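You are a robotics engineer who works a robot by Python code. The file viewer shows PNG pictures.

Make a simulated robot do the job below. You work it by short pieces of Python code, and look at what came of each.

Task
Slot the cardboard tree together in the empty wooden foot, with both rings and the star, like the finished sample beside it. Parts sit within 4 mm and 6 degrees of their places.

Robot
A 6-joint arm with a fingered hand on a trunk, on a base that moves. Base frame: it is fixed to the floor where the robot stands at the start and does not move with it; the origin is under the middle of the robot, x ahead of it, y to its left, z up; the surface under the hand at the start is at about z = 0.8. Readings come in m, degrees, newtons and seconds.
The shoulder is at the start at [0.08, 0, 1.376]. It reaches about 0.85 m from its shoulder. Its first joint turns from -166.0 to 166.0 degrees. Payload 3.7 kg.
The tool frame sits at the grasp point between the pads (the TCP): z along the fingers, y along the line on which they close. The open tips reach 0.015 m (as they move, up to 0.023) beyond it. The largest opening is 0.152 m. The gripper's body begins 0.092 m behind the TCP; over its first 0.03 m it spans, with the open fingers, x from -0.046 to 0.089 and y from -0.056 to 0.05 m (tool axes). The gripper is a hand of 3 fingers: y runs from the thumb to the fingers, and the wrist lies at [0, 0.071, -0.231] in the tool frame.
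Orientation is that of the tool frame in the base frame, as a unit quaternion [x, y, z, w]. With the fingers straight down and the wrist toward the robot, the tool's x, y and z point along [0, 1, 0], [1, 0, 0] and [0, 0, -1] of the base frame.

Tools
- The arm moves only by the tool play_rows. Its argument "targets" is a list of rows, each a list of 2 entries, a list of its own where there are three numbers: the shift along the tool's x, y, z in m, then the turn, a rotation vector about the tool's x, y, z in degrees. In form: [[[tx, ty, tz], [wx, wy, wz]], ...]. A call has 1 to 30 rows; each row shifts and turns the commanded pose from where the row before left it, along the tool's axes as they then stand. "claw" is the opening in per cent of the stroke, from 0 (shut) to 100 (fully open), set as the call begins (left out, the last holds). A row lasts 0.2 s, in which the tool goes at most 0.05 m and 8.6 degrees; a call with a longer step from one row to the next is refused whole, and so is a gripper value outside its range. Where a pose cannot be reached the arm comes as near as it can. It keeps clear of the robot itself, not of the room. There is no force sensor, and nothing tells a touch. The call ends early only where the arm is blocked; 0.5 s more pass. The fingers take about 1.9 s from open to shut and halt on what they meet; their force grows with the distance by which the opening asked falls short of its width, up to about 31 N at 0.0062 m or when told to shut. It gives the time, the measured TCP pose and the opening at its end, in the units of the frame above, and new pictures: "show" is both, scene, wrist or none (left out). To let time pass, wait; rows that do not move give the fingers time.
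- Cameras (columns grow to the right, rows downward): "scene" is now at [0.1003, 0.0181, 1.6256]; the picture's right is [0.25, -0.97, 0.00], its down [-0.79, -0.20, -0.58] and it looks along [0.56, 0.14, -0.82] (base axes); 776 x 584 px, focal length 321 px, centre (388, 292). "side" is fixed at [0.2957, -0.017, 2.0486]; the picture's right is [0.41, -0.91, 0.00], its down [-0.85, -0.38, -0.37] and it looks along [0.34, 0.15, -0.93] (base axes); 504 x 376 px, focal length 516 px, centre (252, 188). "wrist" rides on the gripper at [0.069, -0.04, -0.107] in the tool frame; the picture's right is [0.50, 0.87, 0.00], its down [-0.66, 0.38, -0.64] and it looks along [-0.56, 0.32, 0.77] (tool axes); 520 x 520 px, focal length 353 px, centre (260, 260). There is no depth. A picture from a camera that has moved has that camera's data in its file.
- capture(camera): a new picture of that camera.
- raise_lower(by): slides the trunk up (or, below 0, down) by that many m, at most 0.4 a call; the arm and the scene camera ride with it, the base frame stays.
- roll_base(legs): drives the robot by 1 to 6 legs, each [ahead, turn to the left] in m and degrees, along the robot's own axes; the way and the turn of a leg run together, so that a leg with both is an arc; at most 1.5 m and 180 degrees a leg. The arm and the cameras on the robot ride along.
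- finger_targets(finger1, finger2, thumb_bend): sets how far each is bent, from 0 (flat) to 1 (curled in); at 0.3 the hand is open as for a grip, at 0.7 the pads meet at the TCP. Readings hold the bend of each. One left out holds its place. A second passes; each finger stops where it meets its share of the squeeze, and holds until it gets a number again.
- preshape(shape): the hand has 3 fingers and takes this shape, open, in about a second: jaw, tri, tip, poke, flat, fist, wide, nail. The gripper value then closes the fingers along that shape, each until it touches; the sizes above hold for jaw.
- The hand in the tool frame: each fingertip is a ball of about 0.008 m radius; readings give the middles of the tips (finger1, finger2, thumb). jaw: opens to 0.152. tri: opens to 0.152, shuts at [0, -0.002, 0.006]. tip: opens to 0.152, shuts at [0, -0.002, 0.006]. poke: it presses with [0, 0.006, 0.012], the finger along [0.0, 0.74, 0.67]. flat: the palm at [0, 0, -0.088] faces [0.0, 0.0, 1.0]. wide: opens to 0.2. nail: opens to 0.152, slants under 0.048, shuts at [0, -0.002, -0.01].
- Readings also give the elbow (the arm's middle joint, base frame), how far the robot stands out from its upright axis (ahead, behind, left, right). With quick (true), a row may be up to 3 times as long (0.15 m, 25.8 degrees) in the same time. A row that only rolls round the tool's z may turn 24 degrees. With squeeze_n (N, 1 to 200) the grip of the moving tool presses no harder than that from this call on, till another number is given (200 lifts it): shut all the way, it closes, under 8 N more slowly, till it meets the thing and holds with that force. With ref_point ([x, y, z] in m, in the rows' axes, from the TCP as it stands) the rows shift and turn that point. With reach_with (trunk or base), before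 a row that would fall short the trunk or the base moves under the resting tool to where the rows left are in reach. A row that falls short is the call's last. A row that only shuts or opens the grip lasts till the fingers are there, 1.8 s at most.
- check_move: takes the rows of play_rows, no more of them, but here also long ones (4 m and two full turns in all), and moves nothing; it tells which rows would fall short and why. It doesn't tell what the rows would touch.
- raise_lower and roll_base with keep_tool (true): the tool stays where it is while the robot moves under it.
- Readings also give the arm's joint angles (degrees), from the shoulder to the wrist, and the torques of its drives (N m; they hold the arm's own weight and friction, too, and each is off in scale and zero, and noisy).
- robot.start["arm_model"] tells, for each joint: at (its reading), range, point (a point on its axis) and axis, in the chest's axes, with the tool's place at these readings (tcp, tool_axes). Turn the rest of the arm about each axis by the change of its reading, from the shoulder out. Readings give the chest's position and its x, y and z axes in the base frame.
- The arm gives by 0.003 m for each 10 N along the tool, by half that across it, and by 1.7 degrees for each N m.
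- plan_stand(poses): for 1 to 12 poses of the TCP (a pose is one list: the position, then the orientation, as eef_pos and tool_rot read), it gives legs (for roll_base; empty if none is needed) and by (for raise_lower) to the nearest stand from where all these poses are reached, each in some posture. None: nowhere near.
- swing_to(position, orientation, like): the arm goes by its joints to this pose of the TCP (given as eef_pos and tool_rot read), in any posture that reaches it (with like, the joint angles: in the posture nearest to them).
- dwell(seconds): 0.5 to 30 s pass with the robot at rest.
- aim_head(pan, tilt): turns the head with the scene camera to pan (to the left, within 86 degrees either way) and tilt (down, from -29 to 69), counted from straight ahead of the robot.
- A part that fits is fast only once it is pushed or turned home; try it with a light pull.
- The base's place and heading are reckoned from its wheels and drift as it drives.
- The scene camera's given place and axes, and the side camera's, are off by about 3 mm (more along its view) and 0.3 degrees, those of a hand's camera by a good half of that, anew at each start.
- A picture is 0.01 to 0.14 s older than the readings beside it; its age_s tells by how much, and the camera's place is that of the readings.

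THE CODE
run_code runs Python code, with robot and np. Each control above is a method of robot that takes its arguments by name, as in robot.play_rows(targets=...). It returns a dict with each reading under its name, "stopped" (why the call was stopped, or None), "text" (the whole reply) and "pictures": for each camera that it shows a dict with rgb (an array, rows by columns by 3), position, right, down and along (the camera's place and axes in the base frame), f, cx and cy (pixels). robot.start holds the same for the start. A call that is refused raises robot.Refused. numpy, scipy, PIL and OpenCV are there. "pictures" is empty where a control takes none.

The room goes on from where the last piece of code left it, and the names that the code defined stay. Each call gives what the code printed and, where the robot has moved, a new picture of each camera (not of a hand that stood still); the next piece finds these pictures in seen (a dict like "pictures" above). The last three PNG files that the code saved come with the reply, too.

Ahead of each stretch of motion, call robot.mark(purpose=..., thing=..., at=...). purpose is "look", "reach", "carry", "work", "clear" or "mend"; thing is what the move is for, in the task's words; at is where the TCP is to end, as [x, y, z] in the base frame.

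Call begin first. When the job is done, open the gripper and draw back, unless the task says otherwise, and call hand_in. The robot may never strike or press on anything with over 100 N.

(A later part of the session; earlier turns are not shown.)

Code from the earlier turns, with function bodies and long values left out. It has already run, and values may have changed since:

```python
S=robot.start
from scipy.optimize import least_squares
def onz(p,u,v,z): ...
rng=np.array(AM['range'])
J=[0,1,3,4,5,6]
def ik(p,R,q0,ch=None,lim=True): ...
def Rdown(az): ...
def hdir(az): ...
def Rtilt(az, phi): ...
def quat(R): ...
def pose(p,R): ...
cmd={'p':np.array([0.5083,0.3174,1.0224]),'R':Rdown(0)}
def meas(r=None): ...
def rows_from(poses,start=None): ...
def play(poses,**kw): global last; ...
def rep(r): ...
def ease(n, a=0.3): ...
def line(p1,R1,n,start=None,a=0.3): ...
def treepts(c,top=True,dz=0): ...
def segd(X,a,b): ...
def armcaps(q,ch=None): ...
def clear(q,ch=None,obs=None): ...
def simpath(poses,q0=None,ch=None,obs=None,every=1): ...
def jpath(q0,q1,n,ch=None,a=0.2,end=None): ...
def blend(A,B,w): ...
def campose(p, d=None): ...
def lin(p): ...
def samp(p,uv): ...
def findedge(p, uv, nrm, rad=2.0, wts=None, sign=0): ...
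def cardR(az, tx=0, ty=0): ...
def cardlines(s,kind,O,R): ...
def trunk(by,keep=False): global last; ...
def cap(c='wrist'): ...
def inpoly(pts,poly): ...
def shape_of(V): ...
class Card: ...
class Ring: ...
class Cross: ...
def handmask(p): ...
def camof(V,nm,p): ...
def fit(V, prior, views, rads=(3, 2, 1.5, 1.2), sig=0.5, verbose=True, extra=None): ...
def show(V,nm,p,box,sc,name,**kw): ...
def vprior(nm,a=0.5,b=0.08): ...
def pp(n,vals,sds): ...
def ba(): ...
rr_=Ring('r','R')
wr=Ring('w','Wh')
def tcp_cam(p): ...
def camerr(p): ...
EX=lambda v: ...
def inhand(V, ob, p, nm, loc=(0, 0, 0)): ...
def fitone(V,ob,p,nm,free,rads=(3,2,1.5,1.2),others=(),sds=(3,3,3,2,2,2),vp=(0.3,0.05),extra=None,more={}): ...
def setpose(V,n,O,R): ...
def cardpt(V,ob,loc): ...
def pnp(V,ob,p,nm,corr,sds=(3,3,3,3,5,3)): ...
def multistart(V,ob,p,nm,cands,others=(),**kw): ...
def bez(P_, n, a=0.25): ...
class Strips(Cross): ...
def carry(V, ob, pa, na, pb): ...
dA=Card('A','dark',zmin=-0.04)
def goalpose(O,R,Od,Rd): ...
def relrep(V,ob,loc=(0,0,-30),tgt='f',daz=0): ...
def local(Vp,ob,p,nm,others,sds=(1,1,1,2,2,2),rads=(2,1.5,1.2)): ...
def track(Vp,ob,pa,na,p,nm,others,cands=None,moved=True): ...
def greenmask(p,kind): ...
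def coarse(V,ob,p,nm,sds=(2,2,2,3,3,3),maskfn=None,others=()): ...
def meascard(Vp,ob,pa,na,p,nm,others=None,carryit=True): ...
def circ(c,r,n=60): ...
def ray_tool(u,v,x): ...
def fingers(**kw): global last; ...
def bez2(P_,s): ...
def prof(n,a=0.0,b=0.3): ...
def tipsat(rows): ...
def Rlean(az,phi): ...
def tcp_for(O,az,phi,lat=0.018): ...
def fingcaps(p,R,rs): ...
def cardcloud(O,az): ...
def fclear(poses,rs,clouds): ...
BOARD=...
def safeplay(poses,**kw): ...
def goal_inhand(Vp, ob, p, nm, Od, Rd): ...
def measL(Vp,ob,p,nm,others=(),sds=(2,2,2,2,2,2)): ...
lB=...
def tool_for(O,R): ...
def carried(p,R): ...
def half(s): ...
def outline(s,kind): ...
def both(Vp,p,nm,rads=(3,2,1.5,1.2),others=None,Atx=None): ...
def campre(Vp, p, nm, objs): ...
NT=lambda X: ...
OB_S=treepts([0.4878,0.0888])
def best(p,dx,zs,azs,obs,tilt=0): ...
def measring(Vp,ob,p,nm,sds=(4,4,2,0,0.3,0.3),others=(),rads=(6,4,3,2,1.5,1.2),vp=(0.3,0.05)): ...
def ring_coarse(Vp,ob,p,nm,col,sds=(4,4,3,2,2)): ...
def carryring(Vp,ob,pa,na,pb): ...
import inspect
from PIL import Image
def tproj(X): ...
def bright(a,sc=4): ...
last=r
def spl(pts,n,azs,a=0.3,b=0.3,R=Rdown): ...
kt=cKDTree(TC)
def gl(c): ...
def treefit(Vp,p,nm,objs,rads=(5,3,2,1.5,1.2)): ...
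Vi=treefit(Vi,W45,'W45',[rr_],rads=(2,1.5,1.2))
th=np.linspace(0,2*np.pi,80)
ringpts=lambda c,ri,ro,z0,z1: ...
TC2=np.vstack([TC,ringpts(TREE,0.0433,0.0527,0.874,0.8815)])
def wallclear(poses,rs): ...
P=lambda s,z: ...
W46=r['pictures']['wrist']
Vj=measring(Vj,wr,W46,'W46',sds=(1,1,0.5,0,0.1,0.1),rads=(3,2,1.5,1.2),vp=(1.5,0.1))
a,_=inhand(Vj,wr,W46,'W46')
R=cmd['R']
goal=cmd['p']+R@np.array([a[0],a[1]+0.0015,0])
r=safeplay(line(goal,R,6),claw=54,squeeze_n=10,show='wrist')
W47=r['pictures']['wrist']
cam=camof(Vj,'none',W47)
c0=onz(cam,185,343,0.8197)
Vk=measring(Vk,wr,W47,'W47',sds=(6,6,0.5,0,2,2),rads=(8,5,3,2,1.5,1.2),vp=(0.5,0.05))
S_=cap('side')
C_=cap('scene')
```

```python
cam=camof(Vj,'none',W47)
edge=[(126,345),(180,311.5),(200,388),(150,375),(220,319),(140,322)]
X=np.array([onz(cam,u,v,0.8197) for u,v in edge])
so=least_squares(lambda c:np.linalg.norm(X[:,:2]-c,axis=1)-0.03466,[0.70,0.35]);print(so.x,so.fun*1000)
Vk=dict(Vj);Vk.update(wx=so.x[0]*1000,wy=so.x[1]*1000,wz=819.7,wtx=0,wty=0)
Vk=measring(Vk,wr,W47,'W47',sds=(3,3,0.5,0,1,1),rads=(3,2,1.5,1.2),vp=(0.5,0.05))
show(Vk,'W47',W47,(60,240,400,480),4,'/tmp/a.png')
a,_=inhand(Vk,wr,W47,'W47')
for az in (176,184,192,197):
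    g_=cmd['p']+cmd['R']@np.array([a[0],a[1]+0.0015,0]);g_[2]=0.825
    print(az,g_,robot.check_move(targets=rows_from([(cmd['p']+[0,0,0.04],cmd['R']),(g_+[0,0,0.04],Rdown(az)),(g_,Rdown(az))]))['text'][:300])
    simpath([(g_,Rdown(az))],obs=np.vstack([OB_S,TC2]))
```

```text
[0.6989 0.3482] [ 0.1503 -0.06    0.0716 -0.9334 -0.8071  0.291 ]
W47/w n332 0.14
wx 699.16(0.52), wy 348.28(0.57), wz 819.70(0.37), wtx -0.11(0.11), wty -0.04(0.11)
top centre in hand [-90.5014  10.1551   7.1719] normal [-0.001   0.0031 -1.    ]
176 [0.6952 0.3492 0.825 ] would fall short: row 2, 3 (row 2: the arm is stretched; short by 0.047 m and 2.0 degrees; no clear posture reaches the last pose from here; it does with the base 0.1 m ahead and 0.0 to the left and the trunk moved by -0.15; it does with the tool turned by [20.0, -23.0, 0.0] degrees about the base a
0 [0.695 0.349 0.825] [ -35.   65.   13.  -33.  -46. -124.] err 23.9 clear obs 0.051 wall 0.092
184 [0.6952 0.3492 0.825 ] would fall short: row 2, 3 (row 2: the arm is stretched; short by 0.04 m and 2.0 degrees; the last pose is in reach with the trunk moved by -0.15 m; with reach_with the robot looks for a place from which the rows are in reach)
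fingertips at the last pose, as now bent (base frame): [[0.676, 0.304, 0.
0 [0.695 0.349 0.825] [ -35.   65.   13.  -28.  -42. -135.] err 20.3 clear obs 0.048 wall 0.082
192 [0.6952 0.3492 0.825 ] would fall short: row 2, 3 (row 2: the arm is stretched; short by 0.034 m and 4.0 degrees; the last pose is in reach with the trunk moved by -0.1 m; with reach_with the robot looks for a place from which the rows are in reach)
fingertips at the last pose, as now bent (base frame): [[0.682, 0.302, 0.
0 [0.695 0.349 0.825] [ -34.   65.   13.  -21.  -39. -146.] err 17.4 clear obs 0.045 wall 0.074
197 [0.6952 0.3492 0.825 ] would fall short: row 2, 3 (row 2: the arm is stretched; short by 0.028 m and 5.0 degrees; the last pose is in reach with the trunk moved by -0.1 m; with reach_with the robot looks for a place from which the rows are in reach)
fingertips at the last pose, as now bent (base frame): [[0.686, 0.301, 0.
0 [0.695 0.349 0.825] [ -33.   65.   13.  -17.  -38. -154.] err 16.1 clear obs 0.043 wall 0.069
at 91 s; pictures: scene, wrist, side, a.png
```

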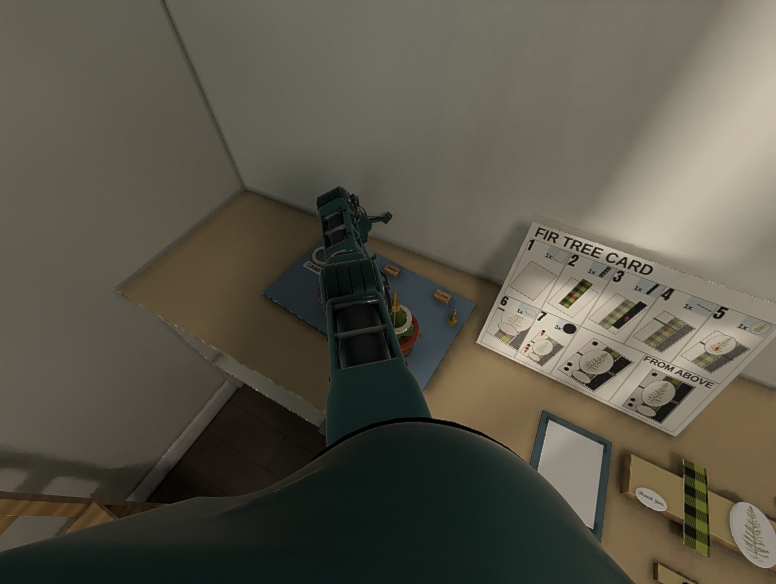

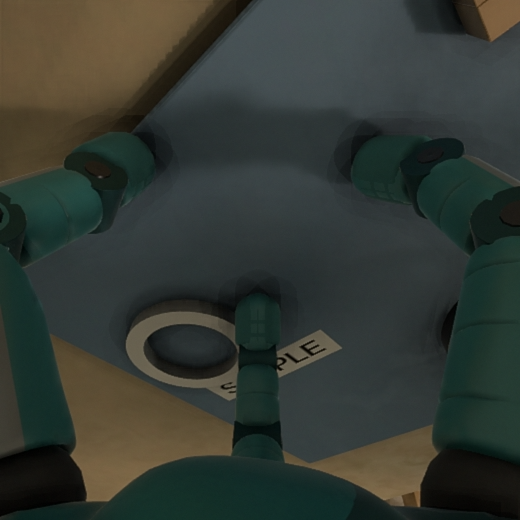

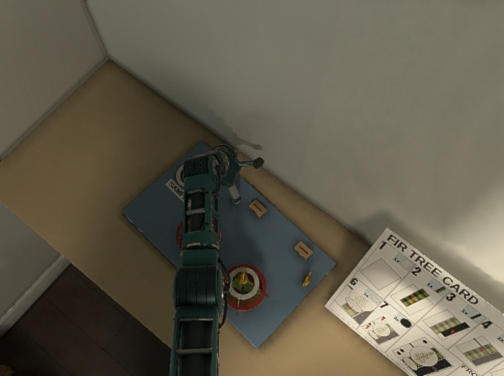

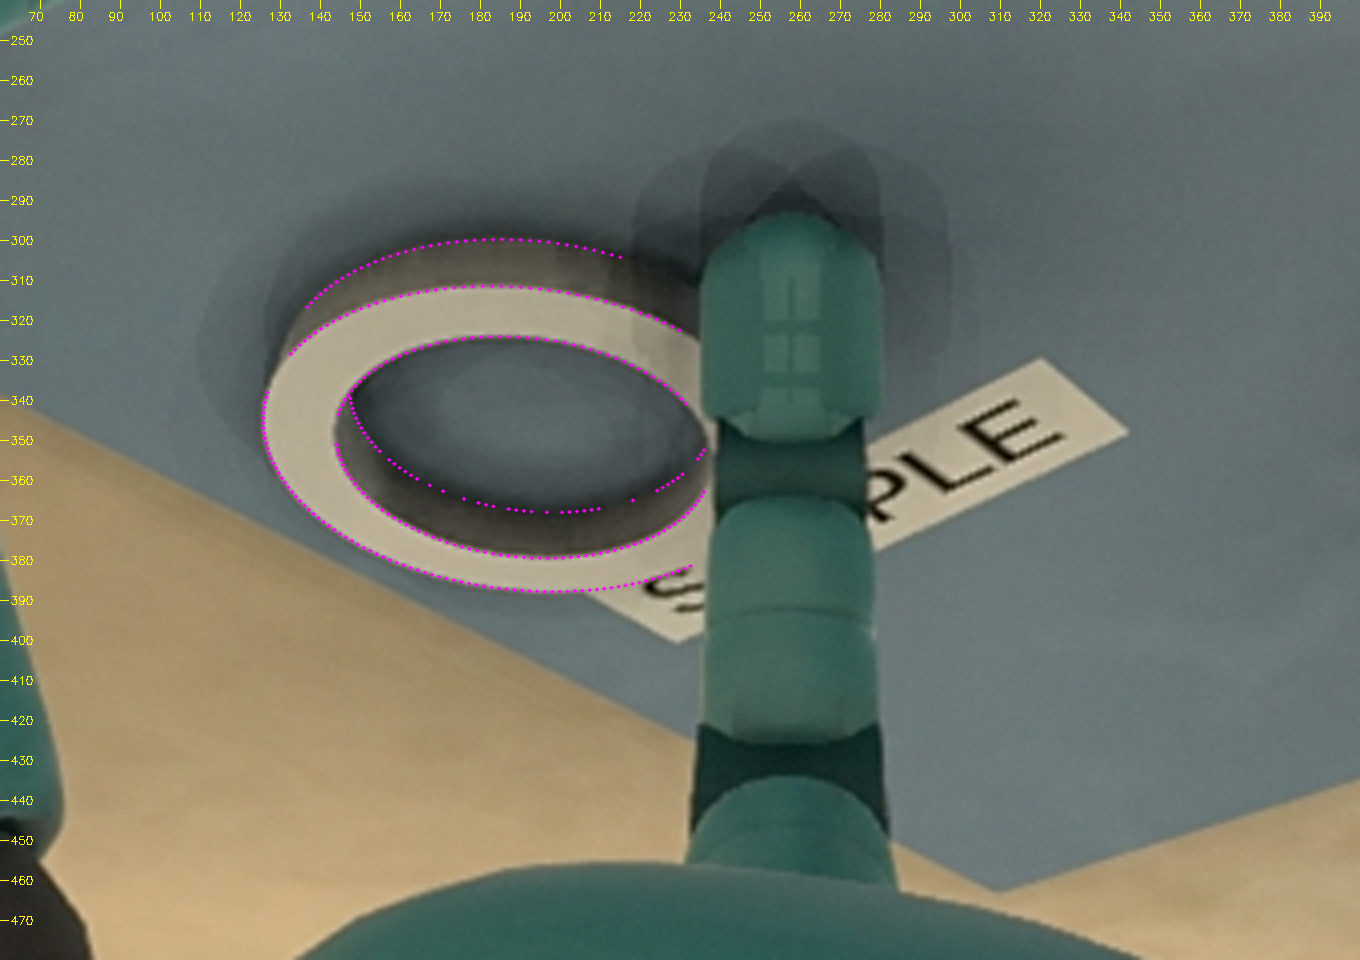

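```python
OBA=np.vstack([OB_S,TC2]);ch0=np.array([0.0483,-0.0005,1.2504]);q0_=np.array(last['joint angles'])
wg=np.array([0.6992-0.002,0.3483+0.001,0.825])
for az in (190,195,200):
  for dz in (0.04,0.06,0.08,0.10,0.12):
    g_=wg+Rdown(az)@[0,0.0015,0]
    out=[]
    for h in (0,0.02):
        q_=q0_.copy();q_[3]=30;q_[6]=-150
        q_,e=ik(g_+[0,0,h],Rdown(az),q_,ch0-[0,0,dz]);out.append((np.round(q_[J]).tolist(),round(e,1),np.round(clear(q_,ch0-[0,0,dz],OBA),3).tolist()))
    print(az,dz,out)
print(rng)
```

```text
190 0.04 [([-34.0, 69.0, 13.0, -21.0, -45.0, -146.0], np.float64(9.6), [0.042, 0.069]), ([-34.0, 71.0, 13.0, -21.0, -48.0, -147.0], np.float64(6.3), [0.059, 0.067])]
190 0.06 [([-34.0, 71.0, 13.0, -21.0, -48.0, -147.0], np.float64(6.3), [0.04, 0.067]), ([-34.0, 73.0, 13.0, -20.0, -50.0, -148.0], np.float64(3.5), [0.056, 0.065])]
190 0.08 [([-34.0, 73.0, 13.0, -20.0, -50.0, -148.0], np.float64(3.5), [0.037, 0.065]), ([-34.0, 75.0, 13.0, -19.0, -53.0, -149.0], np.float64(1.1), [0.053, 0.063])]
190 0.1 [([-34.0, 75.0, 13.0, -19.0, -53.0, -149.0], np.float64(1.1), [0.034, 0.063]), ([-34.0, 74.0, 21.0, -18.0, -58.0, -151.0], np.float64(0.0), [0.042, 0.063])]
190 0.12 [([-34.0, 74.0, 21.0, -18.0, -58.0, -151.0], np.float64(0.0), [0.024, 0.063]), ([-34.0, 74.0, 26.0, -17.0, -63.0, -153.0], np.float64(0.0), [0.032, 0.063])]
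195 0.04 [([-34.0, 69.0, 13.0, -17.0, -44.0, -153.0], np.float64(8.1), [0.041, 0.064]), ([-34.0, 71.0, 13.0, -16.0, -46.0, -154.0], np.float64(4.8), [0.057, 0.062])]
195 0.06 [([-34.0, 71.0, 13.0, -16.0, -46.0, -154.0], np.float64(4.8), [0.038, 0.062]), ([-34.0, 73.0, 13.0, -16.0, -49.0, -155.0], np.float64(1.9), [0.055, 0.06])]
195 0.08 [([-34.0, 73.0, 13.0, -16.0, -49.0, -155.0], np.float64(1.9), [0.036, 0.06]), ([-34.0, 73.0, 19.0, -15.0, -54.0, -157.0], np.float64(0.0), [0.046, 0.059])]
195 0.1 [([-34.0, 73.0, 19.0, -15.0, -54.0, -157.0], np.float64(0.0), [0.027, 0.059]), ([-34.0, 72.0, 26.0, -14.0, -60.0, -159.0], np.float64(0.0), [0.035, 0.059])]
195 0.12 [([-34.0, 72.0, 26.0, -14.0, -60.0, -159.0], np.float64(0.0), [0.016, 0.059]), ([-34.0, 72.0, 29.0, -13.0, -63.0, -160.0], np.float64(0.0), [0.027, 0.059])]
200 0.04 [([-33.0, 69.0, 13.0, -12.0, -43.0, -161.0], np.float64(7.0), [0.039, 0.06]), ([-33.0, 71.0, 13.0, -12.0, -45.0, -162.0], np.float64(3.6), [0.056, 0.058])]
200 0.06 [([-33.0, 71.0, 13.0, -12.0, -45.0, -162.0], np.float64(3.6), [0.037, 0.058]), ([-33.0, 73.0, 13.0, -11.0, -48.0, -162.0], np.float64(0.8), [0.054, 0.056])]
200 0.08 [([-33.0, 73.0, 13.0, -11.0, -48.0, -162.0], np.float64(0.8), [0.034, 0.056]), ([-33.0, 71.0, 24.0, -10.0, -55.0, -164.0], np.float64(0.0), [0.04, 0.055])]
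200 0.1 [([-33.0, 71.0, 24.0, -10.0, -55.0, -164.0], np.float64(0.0), [0.021, 0.055]), ([-33.0, 70.0, 29.0, -10.0, -60.0, -165.0], np.float64(0.0), [0.03, 0.055])]
200 0.12 [([-33.0, 70.0, 29.0, -10.0, -60.0, -165.0], np.float64(0.0), [0.011, 0.055]), ([-33.0, 71.0, 31.0, -9.0, -64.0, -166.0], np.float64(0.0), [0.023, 0.055])]
[[-164.  164.]
 [ -66.  124.]
 [   0.    0.]
 [   2.  147.]
 [-164.  164.]
 [-115.   55.]
 [-172.  172.]]
at 91 s; pictures: none, as the robot has not moved
```

```python
DZ=0.105;azw=196
g_=wg+Rdown(azw)@[0,0.0015,0];g_[2]=0.850+DZ
s_=cmd['p'].copy();dd=g_[:2]-s_[:2]
P=lambda s,z:np.r_[s_[:2]+dd*s,z]
poses=spl([s_,P(0.06,0.865),P(0.35,0.915),P(0.7,0.943),g_],8,[180,182,188,193,azw],a=0.3,b=0.35)
q_=simpath(poses,obs=OBA)
print(wallclear(poses,(0.049,)*3))
simpath([(g_-[0,0,DZ],Rdown(azw)),(np.r_[g_[:2],0.825],Rdown(azw))],q0=q_,ch=ch0-[0,0,DZ],obs=OBA)
robot.mark(purpose='mend',thing='white ring',at=[float(g_[0]),float(g_[1]),0.826])
r=safeplay(poses,show='none')
if r is not None and r['stopped'] is None:
    trunk(-DZ)
    W48=cap('wrist');camerr(W48)
    Vl=fit(dict(Vk),vprior('W48',2,0.1),{'W48':(W48,[wr])},rads=(8,5,3,2),verbose=False)
    Vl=measring(Vl,wr,W48,'W48',sds=(1,1,0.5,0,0.1,0.1),rads=(3,2,1.5,1.2),vp=(1.5,0.1))
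    show(Vl,'W48',W48,(60,0,460,400),2.6,'/tmp/a.png')
```

```text
0 [0.707 0.259 0.835] [ -27.   59.   31.  -21.  -54. -147.] err 0.0 clear obs 0.037 wall 0.040
1 [0.706 0.262 0.856] [ -27.   58.   37.  -19.  -59. -150.] err 0.0 clear obs 0.042 wall 0.040
2 [0.705 0.27  0.882] [ -28.   58.   42.  -17.  -64. -153.] err 0.0 clear obs 0.053 wall 0.040
3 [0.704 0.284 0.906] [ -29.   60.   43.  -15.  -66. -157.] err 0.0 clear obs 0.068 wall 0.042
4 [0.702 0.302 0.927] [ -30.   63.   42.  -14.  -67. -159.] err 0.0 clear obs 0.087 wall 0.046
5 [0.699 0.323 0.944] [ -31.   66.   37.  -13.  -66. -161.] err 0.0 clear obs 0.109 wall 0.051
6 [0.697 0.34  0.952] [ -33.   70.   32.  -13.  -63. -161.] err 0.0 clear obs 0.125 wall 0.055
7 [0.696 0.349 0.955] [ -33.   72.   27.  -13.  -61. -160.] err 0.0 clear obs 0.134 wall 0.058
[36, 38, 41, 44, 47, 52, 57, 59]
0 [0.696 0.349 0.85 ] [ -33.   72.   28.  -13.  -62. -160.] err 0.0 clear obs 0.034 wall 0.058
1 [0.696 0.349 0.825] [ -33.   72.   22.  -13.  -56. -159.] err 0.0 clear obs 0.022 wall 0.058
stopped None t 93.3 pos [0.6952 0.3475 0.9547] err mm [-0.6 -1.4 -0.3] rot err [-0.34  0.12 -0.47] w 0.0822
 q [-33.3, 70.9, 0.0, 29.5, -12.8, -62.6, -160.5] chest [0.0491, -0.0008, 1.25] tips [[0.0424, 0.025, 0.0064], [-0.0428, 0.0256, 0.0061], [0.0001, -0.0484, 0.0057]] bend [0.48, 0.48, 0.48] tq [-0.49, 15.73, -0.91, 4.7, -0.17, 0.62, 0.03]
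stopped None t 95.0 pos [0.6964 0.3474 0.85  ] err mm [ 0.6 -1.5  0. ] rot err [-0.25  0.05 -0.47] w 0.0822
 q [-33.3, 70.7, 0.0, 29.7, -12.8, -62.5, -160.5] chest [0.0489, 0.0005, 1.1471] tips [[0.0424, 0.025, 0.0064], [-0.0428, 0.0256, 0.0061], [0.0001, -0.0484, 0.0057]] bend [0.48, 0.48, 0.48] tq [0.03, 15.52, -1.22, 4.13, -0.24, 0.89, 0.05]
cam-derived tcp [0.6963 0.3481 0.8495] minus cmd mm [ 0.53 -0.82 -0.46] rot [-0.24 -0.03 -0.31]
W48/w n520 0.18
wx 699.27(0.83), wy 348.57(0.83), wz 819.65(0.47), wtx -0.12(0.08), wty -0.10(0.08)
top centre in hand [-0.3078 -3.5733 30.4491] normal [ 0.0013  0.0028 -1.    ]
at 95 s; pictures: scene, wrist, side, a.png
```

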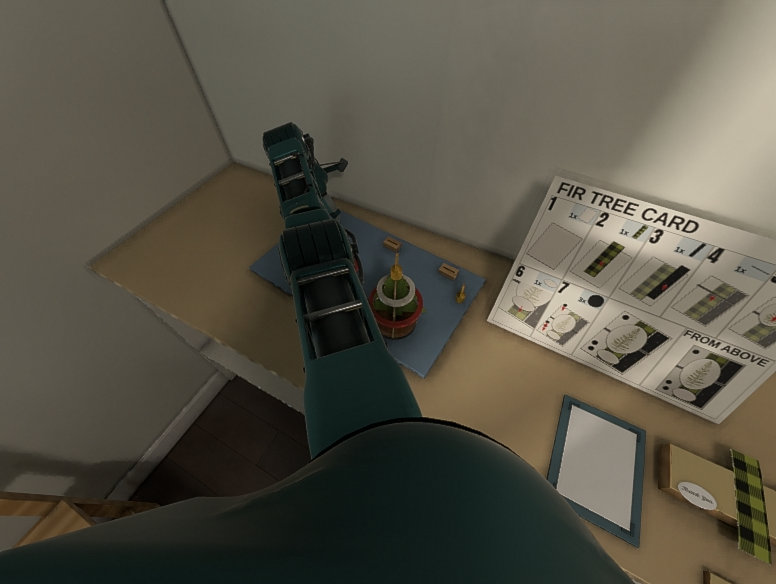

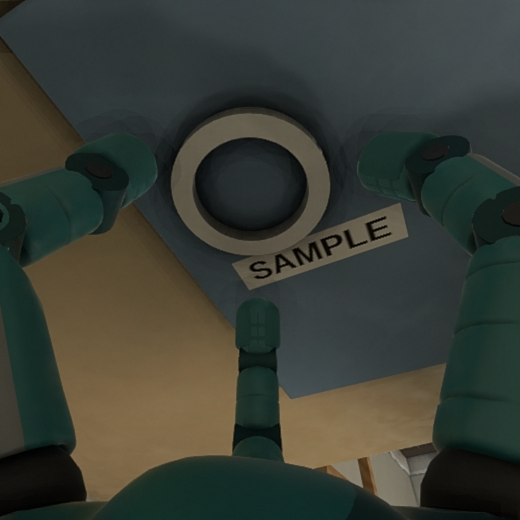

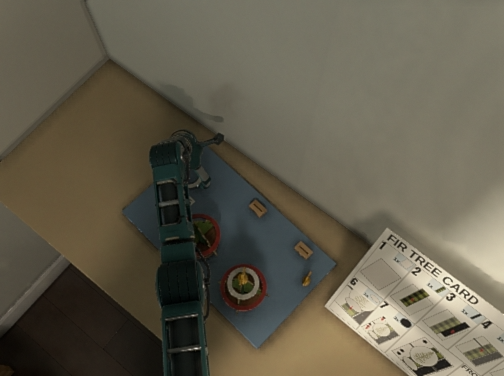

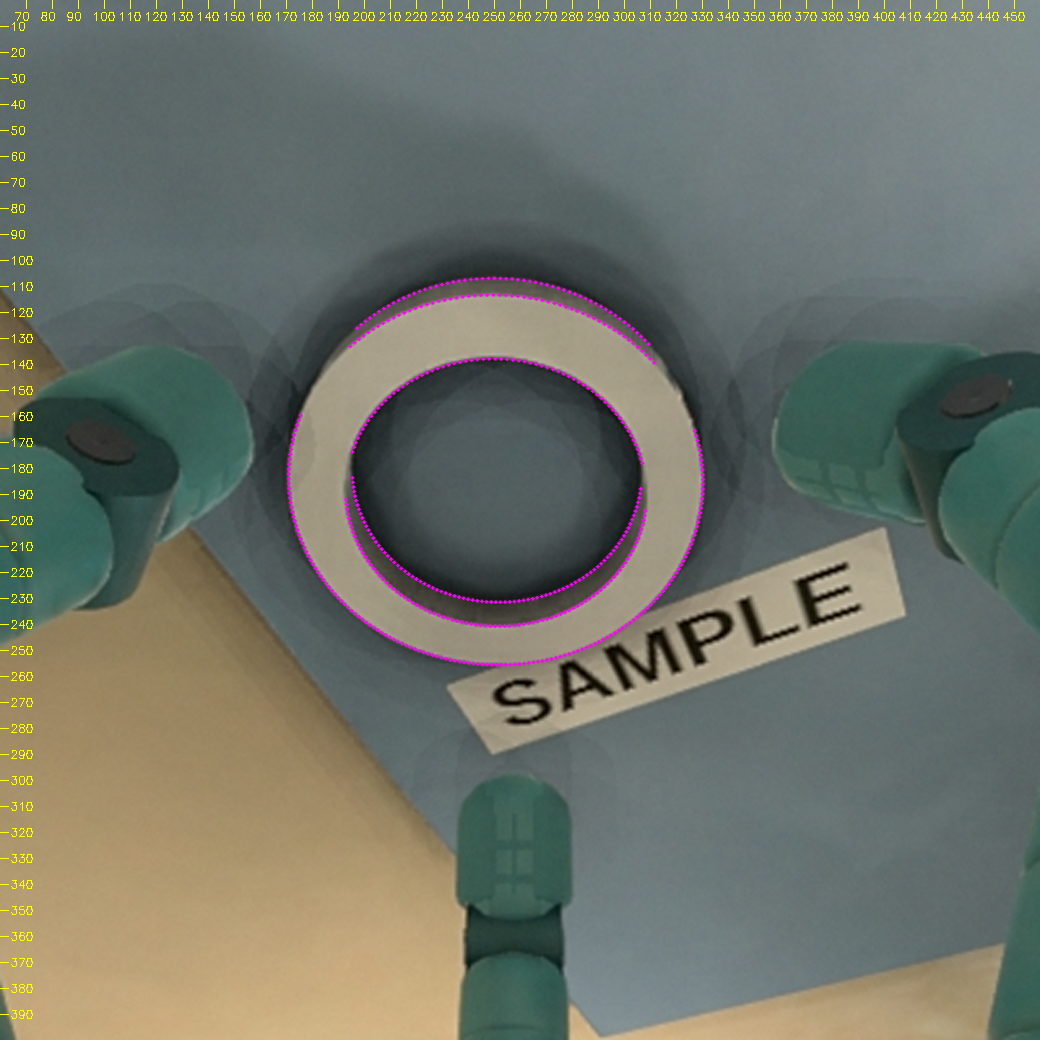

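```python
a,_=inhand(Vl,wr,W48,'W48');R=cmd['R'];s_=cmd['p'].copy()
goal=s_+R@np.array([a[0],a[1]+0.001,0]);goal[2]=0.8250
poses=[(np.r_[s_[:2]+(goal[:2]-s_[:2])*min(1,(k+1)/2),s_[2]+(goal[2]-s_[2])*f],R) for k,f in enumerate(prof(5,0.3,0.5))]
robot.mark(purpose='mend',thing='white ring',at=goal.tolist())
r=safeplay(poses,claw=58,show='wrist')
W49=r['pictures']['wrist'];camerr(W49)
Vm=fit(dict(Vl),vprior('W49',2,0.1),{'W49':(W49,[wr])},rads=(10,6,3,2),verbose=False)
Vm=measring(Vm,wr,W49,'W49',sds=(1,1,0.5,0,0.1,0.1),rads=(3,2,1.5,1.2),vp=(1.5,0.1))
```

```text
stopped None t 96.5 pos [0.6983 0.3472 0.8282] err mm [ 0.2 -2.7  3.2] rot err [-0.25  0.05 -0.47] w 0.0869
 q [-33.2, 74.1, 0.0, 17.9, -14.1, -54.4, -158.2] chest [0.0486, 0.0005, 1.1435] tips [[0.0442, 0.0257, 0.0057], [-0.045, 0.0255, 0.0054], [0.0011, -0.0521, 0.0058]] bend [0.47, 0.47, 0.47] tq [1.02, 14.59, -0.63, 3.98, -0.24, 0.7, -0.15]
cam-derived tcp [0.6993 0.349  0.8274] minus cmd mm [ 1.11 -0.91  2.36] rot [-0.36  0.01 -0.37]
W49/w n618 0.24
wx 699.51(0.83), wy 348.69(0.83), wz 819.68(0.47), wtx -0.11(0.08), wty -0.09(0.08)
top centre in hand [ 0.1592 -0.7712  7.3643] normal [ 0.0041  0.003  -1.    ]
at 96 s; pictures: scene, wrist, side
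```

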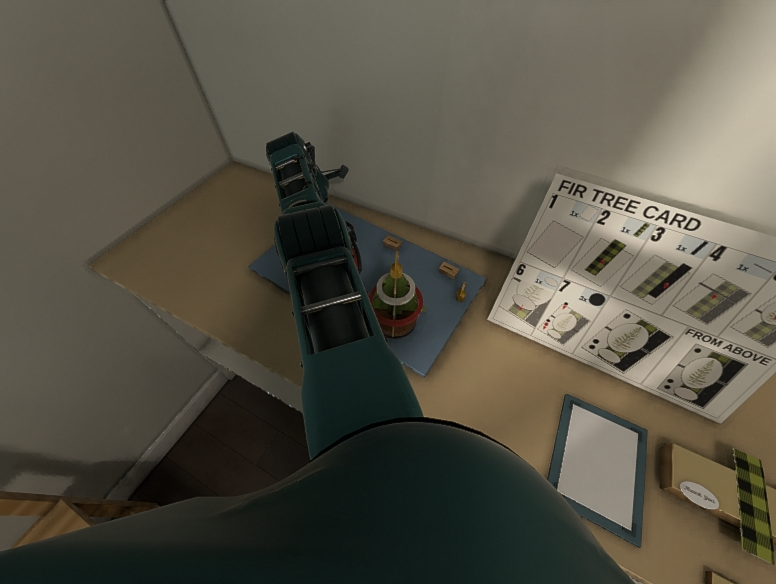

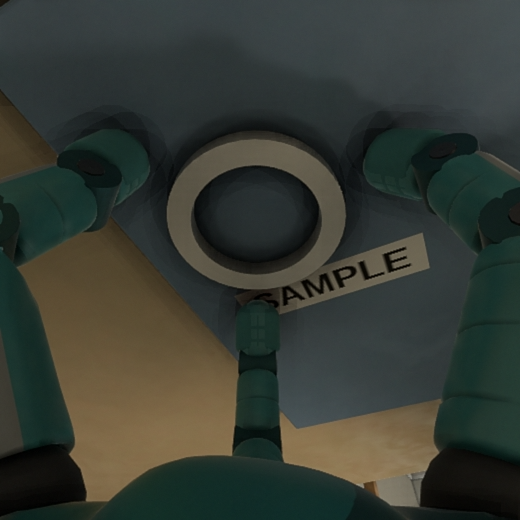

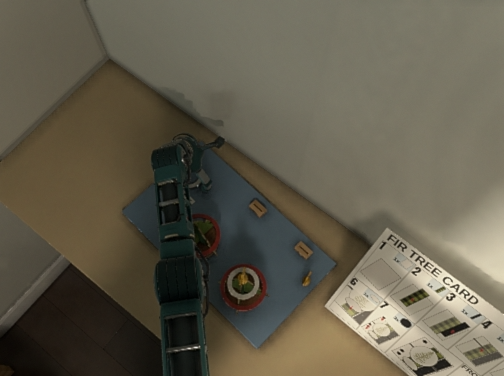

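```python
robot.mark(purpose='reach',thing='white ring',at=cmd['p'].tolist())
r=safeplay([(cmd['p'],cmd['R'])]*5,claw=35,squeeze_n=2.5,show='wrist')
W50=r['pictures']['wrist']
Vn=fit(dict(Vm),vprior('W50',2,0.1),{'W50':(W50,[wr])},rads=(10,6,3,2),verbose=False)
Vn=measring(Vn,wr,W50,'W50',sds=(1,1,0.5,0,0.5,0.5),rads=(3,2,1.5,1.2),vp=(1.5,0.1))
a,_=inhand(Vn,wr,W50,'W50');Tt=np.array(r['fingertips']);ds=np.hypot(*(Tt[:,:2]-a[:2]).T)*1000;print('dist',ds)
if (ds>39).all() and (ds<42).all() and a[2]<0.0082:
    goal=cmd['p'].copy();goal[2]=0.838
    robot.mark(purpose='carry',thing='white ring',at=goal.tolist())
    r=safeplay(line(goal,cmd['R'],3),show='wrist');W51=r['pictures']['wrist']
    Vo=carryring(Vn,wr,W50,'W50',W51);Vo=measring(Vo,wr,W51,'W51',sds=(4,4,4,0,3,3),rads=(4,3,2,1.5,1.2))
    show(Vo,'W51',W51,(60,0,460,400),2.6,'/tmp/a.png')
```

```text
stopped None t 98.0 pos [0.6983 0.347  0.8282] err mm [ 0.2 -2.9  3.2] rot err [-0.18  0.14 -0.31] w 0.0657
 q [-33.2, 74.0, 0.0, 17.9, -13.7, -54.3, -158.4] chest [0.0484, 0.0004, 1.1438] tips [[0.0368, 0.0208, 0.0062], [-0.0353, 0.02, 0.0062], [0.0003, -0.0407, 0.0057]] bend [0.52, 0.53, 0.53] tq [0.31, 14.62, -1.03, 3.46, -0.13, 1.0, 0.0]
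W50/w n569 0.24
wx 699.15(0.83), wy 348.35(0.83), wz 819.73(0.47), wtx -0.12(0.13), wty -0.25(0.13)
top centre in hand [0.6765 0.7995 7.1574] normal [-0.0018  0.0055 -1.    ]
dist [41.2908 40.7795 41.5012]
stopped None t 99.0 pos [0.6982 0.3473 0.8379] err mm [ 0.1 -2.6 -0.1] rot err [-0.25  0.05 -0.31] w 0.0653
 q [-33.2, 72.7, 0.0, 23.4, -13.3, -58.3, -159.4] chest [0.0491, 0.0009, 1.1438] tips [[0.0368, 0.0208, 0.0062], [-0.0362, 0.0207, 0.0058], [0.0003, -0.0407, 0.0057]] bend [0.52, 0.53, 0.53] tq [0.19, 15.84, -0.42, 4.56, -0.13, 0.65, -0.08]
W51/w n574 0.33
wx 697.97(0.32), wy 348.71(0.32), wz 831.47(0.32), wtx -0.85(0.11), wty -0.88(0.11)
top centre in hand [0.6159 0.8082 7.3762] normal [-0.0135  0.0127 -0.9998]
at 99 s; pictures: scene, wrist, side, a.png
```

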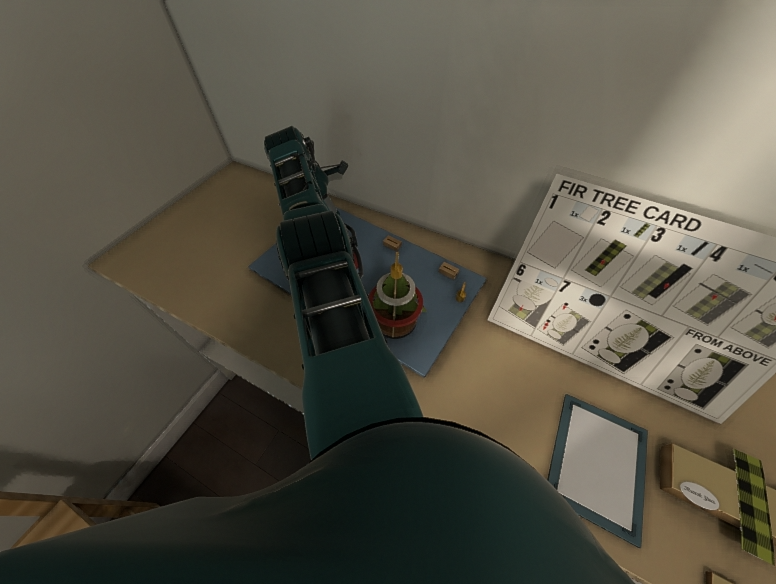

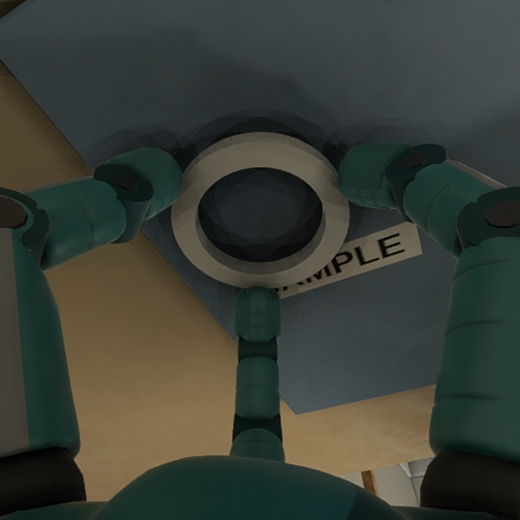

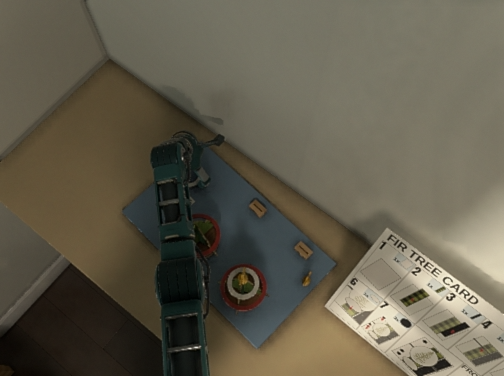

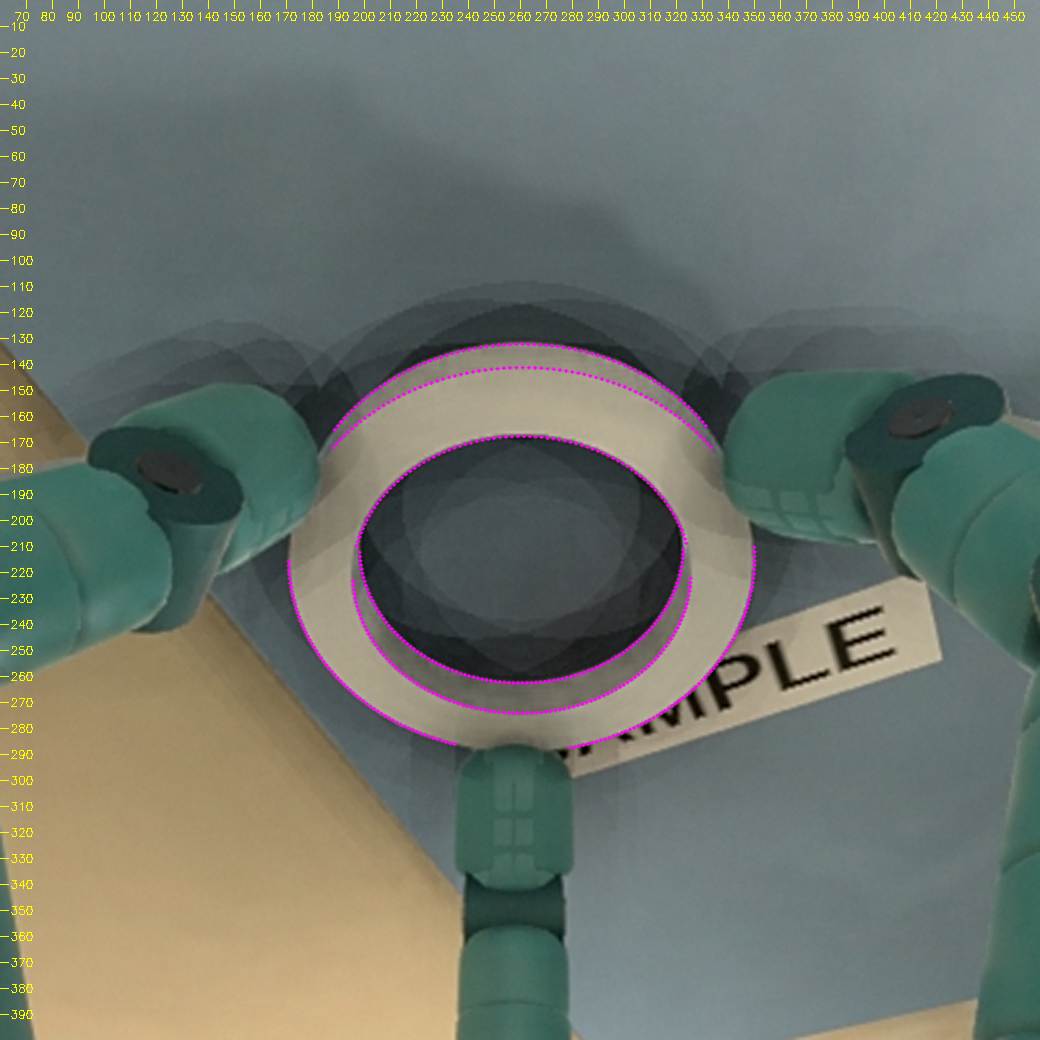

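```python
HW,_=inhand(Vo,wr,W51,'W51')
qn=np.array(last['joint angles'])
for cz in (1.31,1.34,1.37,1.40,1.43):
    c_=np.array([0.0483,0,cz]);print('chest',cz)
    for nm,p_,az,qq in (('ring place',(0.553,0.242,0.9327),175.7,[-35,38,0,90,-25,-100,-155]),('star pick',(0.575,-0.033,0.8285),85.3,[-5,40,0,80,0,-80,-90]),('star up',(0.575,-0.033,1.0),85.3,[-5,40,0,80,0,-80,-90]),('star hover',(0.553,0.242,1.015),160.7,[-35,38,0,90,-25,-100,-135])):
        q_,e=ik(np.array(p_),Rdown(az),np.array(qq,float),c_)
        print('   ',nm,np.round(q_[J]),round(e,1),np.round(clear(q_,c_,OB_S),3),'board %.3f'%clear(q_,c_,BOARD)[0])
print(fclear([(np.array((0.575,-0.033,0.8285)),Rdown(85.3))],(0.035,)*3,{'S':OB_S,'B':BOARD}))
```

```text
chest 1.31
    ring place [ -35.   30.   97.  -24.  -94. -150.] 0.0 [0.077 0.19 ] board 0.291
    star pick [  -5.   28.   77.  -42. -107.  -93.] 0.0 [-0.002  0.114] board 0.044
    star up [  -6.   34.   98.  -54. -115. -117.] 54.7 [0.039 0.111] board 0.105
    star hover [ -37.   40.   99.  -34. -110. -145.] 0.0 [0.103 0.2  ] board 0.314
chest 1.34
    ring place [ -35.   28.   94.  -24.  -89. -147.] 0.0 [0.087 0.19 ] board 0.291
    star pick [  -5.   28.   71.  -41. -103.  -88.] 0.0 [0.006 0.114] board 0.044
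    star up [  -5.   33.   95.  -50. -115. -113.] 42.3 [0.058 0.11 ] board 0.106
    star hover [ -37.   37.   97.  -34. -106. -142.] 0.0 [0.114 0.2  ] board 0.314
chest 1.37
    ring place [ -35.   26.   90.  -24.  -84. -145.] 0.0 [0.098 0.19 ] board 0.291
    star pick [ -5.  28.  64. -40. -98. -84.] 0.0 [0.015 0.114] board 0.044
    star up [  -5.   32.   92.  -48. -115. -108.] 28.7 [0.076 0.111] board 0.108
    star hover [ -37.   34.   95.  -33. -102. -139.] 0.0 [0.125 0.2  ] board 0.314
chest 1.4
    ring place [ -35.   25.   86.  -25.  -79. -143.] 0.0 [0.1  0.19] board 0.291
    star pick [ -5.  29.  55. -39. -92. -79.] 0.0 [0.024 0.114] board 0.044
    star up [  -5.   31.   88.  -46. -115. -104.] 14.1 [0.094 0.112] board 0.112
    star hover [ -37.   32.   92.  -32.  -97. -136.] 0.0 [0.137 0.2  ] board 0.314
chest 1.43
    ring place [ -35.   24.   81.  -25.  -73. -140.] 0.0 [0.1  0.19] board 0.291
    star pick [ -5.  32.  44. -40. -85. -74.] 0.0 [0.034 0.114] board 0.044
    star up [  -5.   30.   85.  -44. -115. -100.] 0.0 [0.112 0.114] board 0.118
    star hover [ -37.   30.   89.  -32.  -93. -133.] 0.0 [0.14 0.2 ] board 0.314
{'S': [26], 'B': [8]}
at 99 s; pictures: none, as the robot has not moved
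```

```python
for cz in (1.40,1.44,1.47):
  c_=np.array([0.0483,0,cz]);print('chest',cz)
  for al in (25.3,40,55.3,115.3,145.3):
    out=[]
    for nm,p_,az,qq in (('pick',(0.575,-0.033,0.8285),al,[-5,40,0,60,0,-80,-al]),('up',(0.585,-0.02,0.93),al+10,[-5,40,0,80,0,-80,-al]),('hover',(0.553,0.242,1.005),al+75.4,[-35,38,0,90,-25,-100,-al-50])):
        q_,e=ik(np.array(p_),Rdown(az),np.array(qq,float),c_)
        out.append('%s %s e%.0f S%.0f B%.0f W%.0f'%(nm,np.round(q_[J]).astype(int).tolist(),e,1000*clear(q_,c_,OB_S)[0],1000*clear(q_,c_,BOARD)[0],1000*clear(q_,c_,BOARD)[1]))
    print('  ',al,' | '.join(out))
for al in (25.3,40,55.3,85.3,115.3,145.3): print(al,fclear([(np.array((0.575,-0.033,0.8285)),Rdown(al))],(0.03,)*3,{'S':OB_S,'B':BOARD}))
for cz in (1.40,1.44,1.47):
    q_,e=ik(np.array((0.553,0.242,0.9327)),Rdown(175.7),np.array([-35,38,0,90,-25,-100,-155.]),np.array([0.0483,0,cz]));print(cz,np.round(q_[J]),e)
```

```text
chest 1.4
   25.3 pick [0, 50, 13, -16, -99, -23] e5 S32 B47 W71 | up [-2, 57, 20, -23, -115, -36] e25 S63 B75 W32 | hover [-37, 47, 56, -41, -115, -82] e30 S120 B350 W180
   40 pick [-1, 47, 20, -24, -100, -36] e0 S46 B44 W77 | up [-4, 49, 35, -31, -115, -53] e27 S75 B71 W47 | hover [-38, 40, 74, -44, -115, -97] e4 S119 B341 W199
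   55.3 pick [-3, 39, 37, -31, -101, -51] e0 S47 B44 W94 | up [-5, 36, 64, -39, -115, -74] e12 S75 B82 W95 | hover [-38, 37, 81, -43, -109, -110] e0 S118 B327 W200
   115.3 pick [-4, 21, 69, -38, -77, -106] e0 S19 B44 W114 | up [-5, 22, 89, -34, -89, -126] e0 S77 B90 W108 | hover [-33, 27, 98, -14, -87, -162] e0 S121 B318 W176
   145.3 pick [-1, 16, 77, -25, -61, -138] e0 S31 B31 W114 | up [-1, 18, 96, -17, -77, -156] e0 S85 B66 W108 | hover [-33, 26, 99, -4, -85, -172] e62 S120 B344 W181
chest 1.44
   25.3 pick [0, 47, 13, -16, -93, -22] e20 S33 B57 W91 | up [-2, 47, 33, -23, -115, -37] e9 S57 B84 W55 | hover [-37, 43, 59, -40, -115, -78] e8 S124 B352 W195
   40 pick [-1, 46, 13, -24, -90, -32] e15 S48 B53 W97 | up [-4, 40, 48, -31, -115, -53] e4 S70 B87 W78 | hover [-38, 38, 69, -42, -111, -92] e0 S120 B343 W200
   55.3 pick [-3, 46, 13, -31, -85, -43] e8 S64 B48 W104 | up [-5, 35, 58, -37, -111, -68] e0 S85 B90 W99 | hover [-38, 35, 75, -41, -104, -105] e0 S118 B327 W200
   115.3 pick [-4, 23, 57, -40, -69, -100] e0 S26 B44 W114 | up [-5, 21, 82, -34, -82, -122] e0 S85 B90 W108 | hover [-33, 25, 93, -14, -80, -160] e0 S140 B318 W176
   145.3 pick [-1, 17, 67, -28, -53, -133] e0 S34 B31 W114 | up [-1, 17, 89, -18, -70, -153] e0 S85 B66 W108 | hover [-34, 23, 94, -6, -77, -172] e60 S142 B349 W184
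chest 1.47
   25.3 pick [0, 44, 13, -16, -88, -21] e33 S36 B66 W108 | up [-2, 46, 30, -22, -110, -34] e0 S56 B90 W66 | hover [-37, 41, 56, -38, -112, -74] e0 S127 B353 W200
   40 pick [-1, 44, 13, -24, -85, -31] e28 S52 B62 W114 | up [-4, 41, 40, -29, -109, -49] e0 S70 B90 W81 | hover [-38, 38, 63, -41, -106, -88] e0 S120 B343 W200
   55.3 pick [-3, 43, 13, -31, -80, -41] e21 S60 B56 W121 | up [-5, 36, 49, -35, -105, -64] e0 S85 B90 W99 | hover [-38, 34, 71, -41, -99, -101] e0 S118 B327 W200
   115.3 pick [-4, 26, 44, -43, -62, -93] e0 S30 B44 W114 | up [-5, 21, 76, -35, -77, -118] e0 S85 B90 W108 | hover [-33, 23, 89, -15, -75, -159] e0 S147 B318 W176
   145.3 pick [-1, 19, 56, -32, -46, -128] e0 S35 B31 W114 | up [-1, 16, 83, -18, -64, -151] e0 S85 B66 W108 | hover [-35, 22, 90, -8, -71, -172] e58 S155 B352 W185
25.3 {'S': [35], 'B': [42]}
40 {'S': [31], 'B': [39]}
55.3 {'S': [25], 'B': [30]}
85.3 {'S': [28], 'B': [9]}
115.3 {'S': [53], 'B': [14]}
145.3 {'S': [44], 'B': [33]}
1.4 [ -35.   25.   86.  -25.  -79. -143.] 1.2374449471174625e-13
1.44 [ -35.   24.   79.  -25.  -71. -139.] 4.897538707564413e-13
1.47 [ -35.   23.   72.  -27.  -65. -136.] 4.1450330520540765e-13
at 99 s; pictures: none, as the robot has not moved
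```

```python
Rt=Rdown(175.7);tc=np.array([0.5535,0.2416,0])-Rt@np.r_[HW[:2],0]-[0.0015,-0.0002,0]
robot.mark(purpose='carry',thing='white ring',at=[float(tc[0]),float(tc[1]),0.933])
trunk(0.168)
W52=cap('wrist');Vp=carryring(Vo,wr,W51,'W51',W52);Vp=measring(Vp,wr,W52,'W52',sds=(4,4,4,0,3,3),rads=(3,2,1.5,1.2))
a,_=inhand(Vp,wr,W52,'W52')
s_=cmd['p'].copy();dd=tc[:2]-s_[:2]
P=lambda s,z:np.r_[s_[:2]+dd*s,z]
poses=spl([s_,P(0.5,1.008),P(0.85,1.006),P(0.98,0.995),P(1,0.972)],14,[196,184,177,175.7,175.7],a=0.3,b=0.35)
print(np.round([p for p,R in poses],3).tolist())
RC=np.array([[r*np.cos(t)+HW[0],r*np.sin(t)+HW[1],0.015] for t in th for r in(0.0253,0.0347)])
cl_=[int(1000*kt.query(p+RC@R.T)[0].min()) for p,R in poses];print(cl_,fclear(poses,(0.041,)*3,{'TC':TC2,'S':OB_S}))
simpath(poses,every=4,obs=OBA)
if abs(a[2]-HW[2])<0.0008 and min(cl_)>=7:
    r=safeplay(poses,show='wrist');W53=r['pictures']['wrist'];camerr(W53)
```

```text
stopped None t 102.3 pos [0.6985 0.3478 1.0055] err mm [ 0.4 -2.1 -0.5] rot err [-0.25  0.05 -0.31] w 0.0654
 q [-33.2, 72.4, 0.0, 24.1, -13.2, -58.7, -159.5] chest [0.0501, 0.0004, 1.3111] tips [[0.037, 0.0212, 0.0059], [-0.0352, 0.0198, 0.0058], [0.0004, -0.0392, 0.0061]] bend [0.52, 0.53, 0.53] tq [0.19, 16.77, -0.69, 4.49, -0.24, 0.69, -0.06]
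W52/w n480 0.38
wx 696.75(0.32), wy 348.39(0.32), wz 997.44(0.32), wtx -0.29(0.12), wty -1.00(0.11)
top centre in hand [0.6769 0.9341 7.7027] normal [-0.0057  0.0181 -0.9998]
[[0.694, 0.347, 1.006], [0.686, 0.341, 1.007], [0.675, 0.333, 1.007], [0.66, 0.322, 1.008], [0.645, 0.31, 1.008], [0.629, 0.299, 1.008], [0.614, 0.288, 1.008], [0.599, 0.276, 1.007], [0.584, 0.265, 1.007], [0.569, 0.254, 1.005], [0.557, 0.245, 0.997], [0.554, 0.243, 0.985], [0.553, 0.242, 0.977], [0.553, 0.242, 0.972]]
[132, 124, 111, 93, 75, 57, 40, 24, 15, 14, 17, 15, 12, 9] {'TC': [133, 123, 109, 90, 72, 54, 37, 23, 17, 20, 25, 24, 21, 19], 'S': [246, 236, 221, 203, 184, 166, 149, 132, 116, 101, 87, 79, 75, 74]}
0 [0.694 0.347 1.006] [ -33.   69.   32.  -13.  -63. -160.] err 0.0 clear obs 0.176 wall 0.060
4 [0.645 0.31  1.008] [ -34.   53.   68.  -17.  -84. -157.] err 0.0 clear obs 0.118 wall 0.106
8 [0.584 0.265 1.007] [ -35.   42.   92.  -23.  -99. -154.] err 0.0 clear obs 0.096 wall 0.163
12 [0.553 0.242 0.977] [ -35.   34.  101.  -25. -101. -153.] err 0.0 clear obs 0.080 wall 0.190
13 [0.553 0.242 0.972] [ -35.   34.  100.  -24. -100. -152.] err 0.0 clear obs 0.075 wall 0.190
stopped None t 105.6 pos [0.5513 0.2409 0.9726] err mm [-1.6 -1.5  0.6] rot err [-0.16  0.01 -0.16] w 0.0651
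 q [-34.8, 33.6, 0.0, 100.7, -24.5, -100.4, -152.6] chest [0.05, 0.0003, 1.3111] tips [[0.0362, 0.0205, 0.0055], [-0.0357, 0.0214, 0.0061], [0.0004, -0.0392, 0.0061]] bend [0.52, 0.53, 0.53] tq [-0.14, 10.68, -0.76, 4.24, -0.39, 0.62, -0.06]
cam-derived tcp [0.5509 0.24   0.9732] minus cmd mm [-1.97 -2.38  1.24] rot [-0.14  0.19 -0.04]
at 106 s; pictures: scene, wrist, side
```

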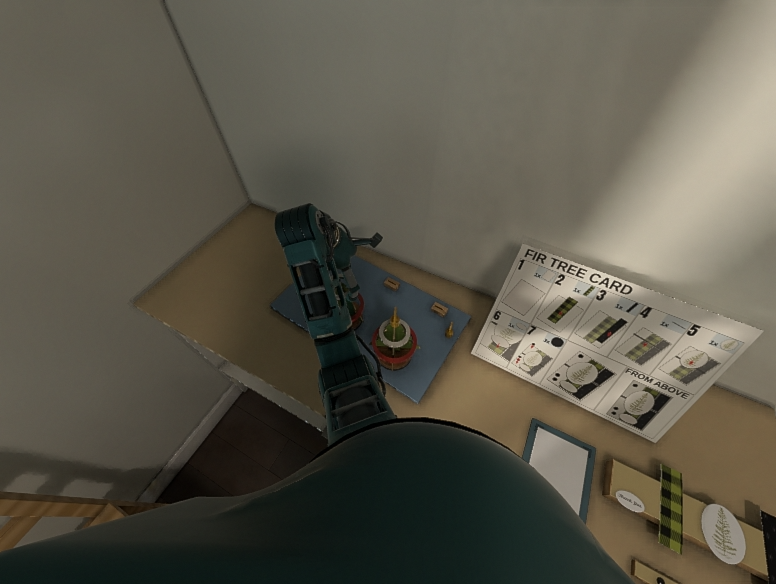

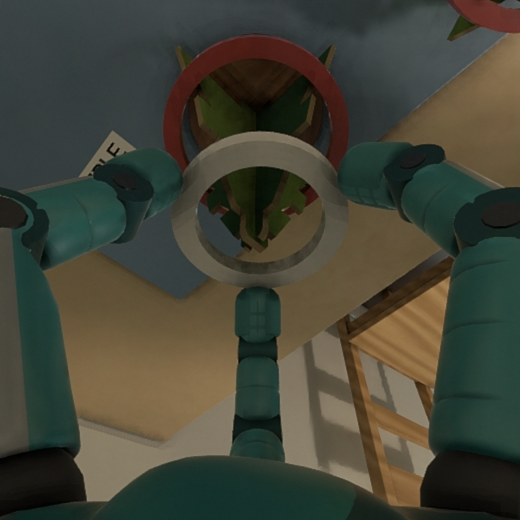

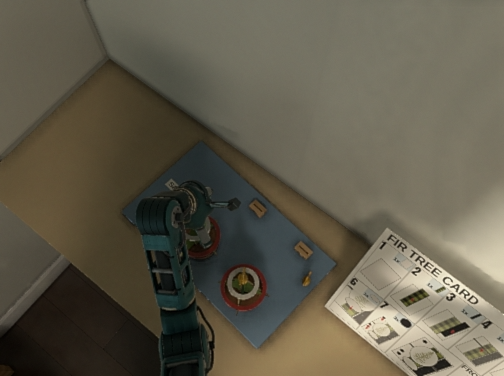

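```python
Vq=dict(Vp);Vq.update({k:v for k,v in Vi.items() if k[0] in 'ABr' and '_' not in k})
Vq=carryring(Vq,wr,W52,'W52',W53)
Vq=measring(Vq,wr,W53,'W53',sds=(2,2,2,0,2,2),vp=(0.01,0.01),rads=(3,2,1.5,1.2));Vq0=dict(Vq)
def settle(Vp,p,nm,objs,held=None):
    Vn=fit(dict(Vp),vprior(nm,2.5,0.15),{nm:(p,objs)},rads=(8,5,3,2),verbose=False)
    if held is not None:
        ca=camof(Vp,nm,p);cb=camof(Vn,nm,p);Ra=np.c_[ca['right'],ca['down'],ca['along']];Rb=np.c_[cb['right'],cb['down'],cb['along']]
        O,_=held.pose(Vp);O=cb['position']+Rb@Ra.T@(O-ca['position'])
        for k,x in zip('xyz',O): Vn[held.n+k]=x*1000
    return Vn
Vq=settle(Vq,W53,'W53',[rr_,dA,lB],wr)
Vq=treefit(Vq,W53,'W53',[rr_,wr],rads=(2,1.5,1.2));print('ring',wr.pose(Vq)[0]*1000,'red',rr_.pose(Vq)[0]*1000)
print({k:round(float(v),2) for k,v in Vq.items() if k.startswith('W53')})
show(Vq,'W53',W53,(130,20,390,310),4.5,'/tmp/a.png')
```

```text
W53/w n553 0.36
wx 550.08(0.04), wy 239.37(0.05), wz 965.63(0.10), wtx -0.15(0.11), wty -1.01(0.10)
top centre in hand [0.6413 0.736  7.6206] normal [ 0.0013  0.0209 -0.9998]
W53/B n293 0.15 | W53/A n275 0.20 | W53/f n36 0.46 | W53/r n192 0.24 | W53/w n553 0.36
Bx 553.60(0.19), By 241.62(0.24), Bz 851.96(0.20), Baz 161.10(0.12), Btx -0.02(0.10), Bty -0.06(0.12), Ax 553.66(0.17), Ay 241.28(0.24), Az 851.80(0.19), Aaz 70.82(0.12), Atx 0.02(0.10), Aty 0.02(0.12), rx 553.37(0.18), ry 241.63(0.25), rz 880.85(0.28), rtx 0.58(0.29), rty 0.19(0.24), wx 551.56(0.26), wy 240.55(0.31), wz 964.57(0.24), wtx -0.11(0.14), wty -1.08(0.14)
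22 [553.64 241.44 873.88]
42 [553.66 241.44 893.88]
66 [553.67 241.43 917.88]
110 [553.7  241.42 961.88]
124 [553.71 241.42 975.88]
ring [551.5606 240.5484 964.5675] red [553.3652 241.6289 880.8473]
{'W53_0': -1.67, 'W53_1': -0.36, 'W53_2': 1.07, 'W53_3': 0.0, 'W53_4': -0.07, 'W53_5': -0.03}
at 106 s; pictures: a.png
```

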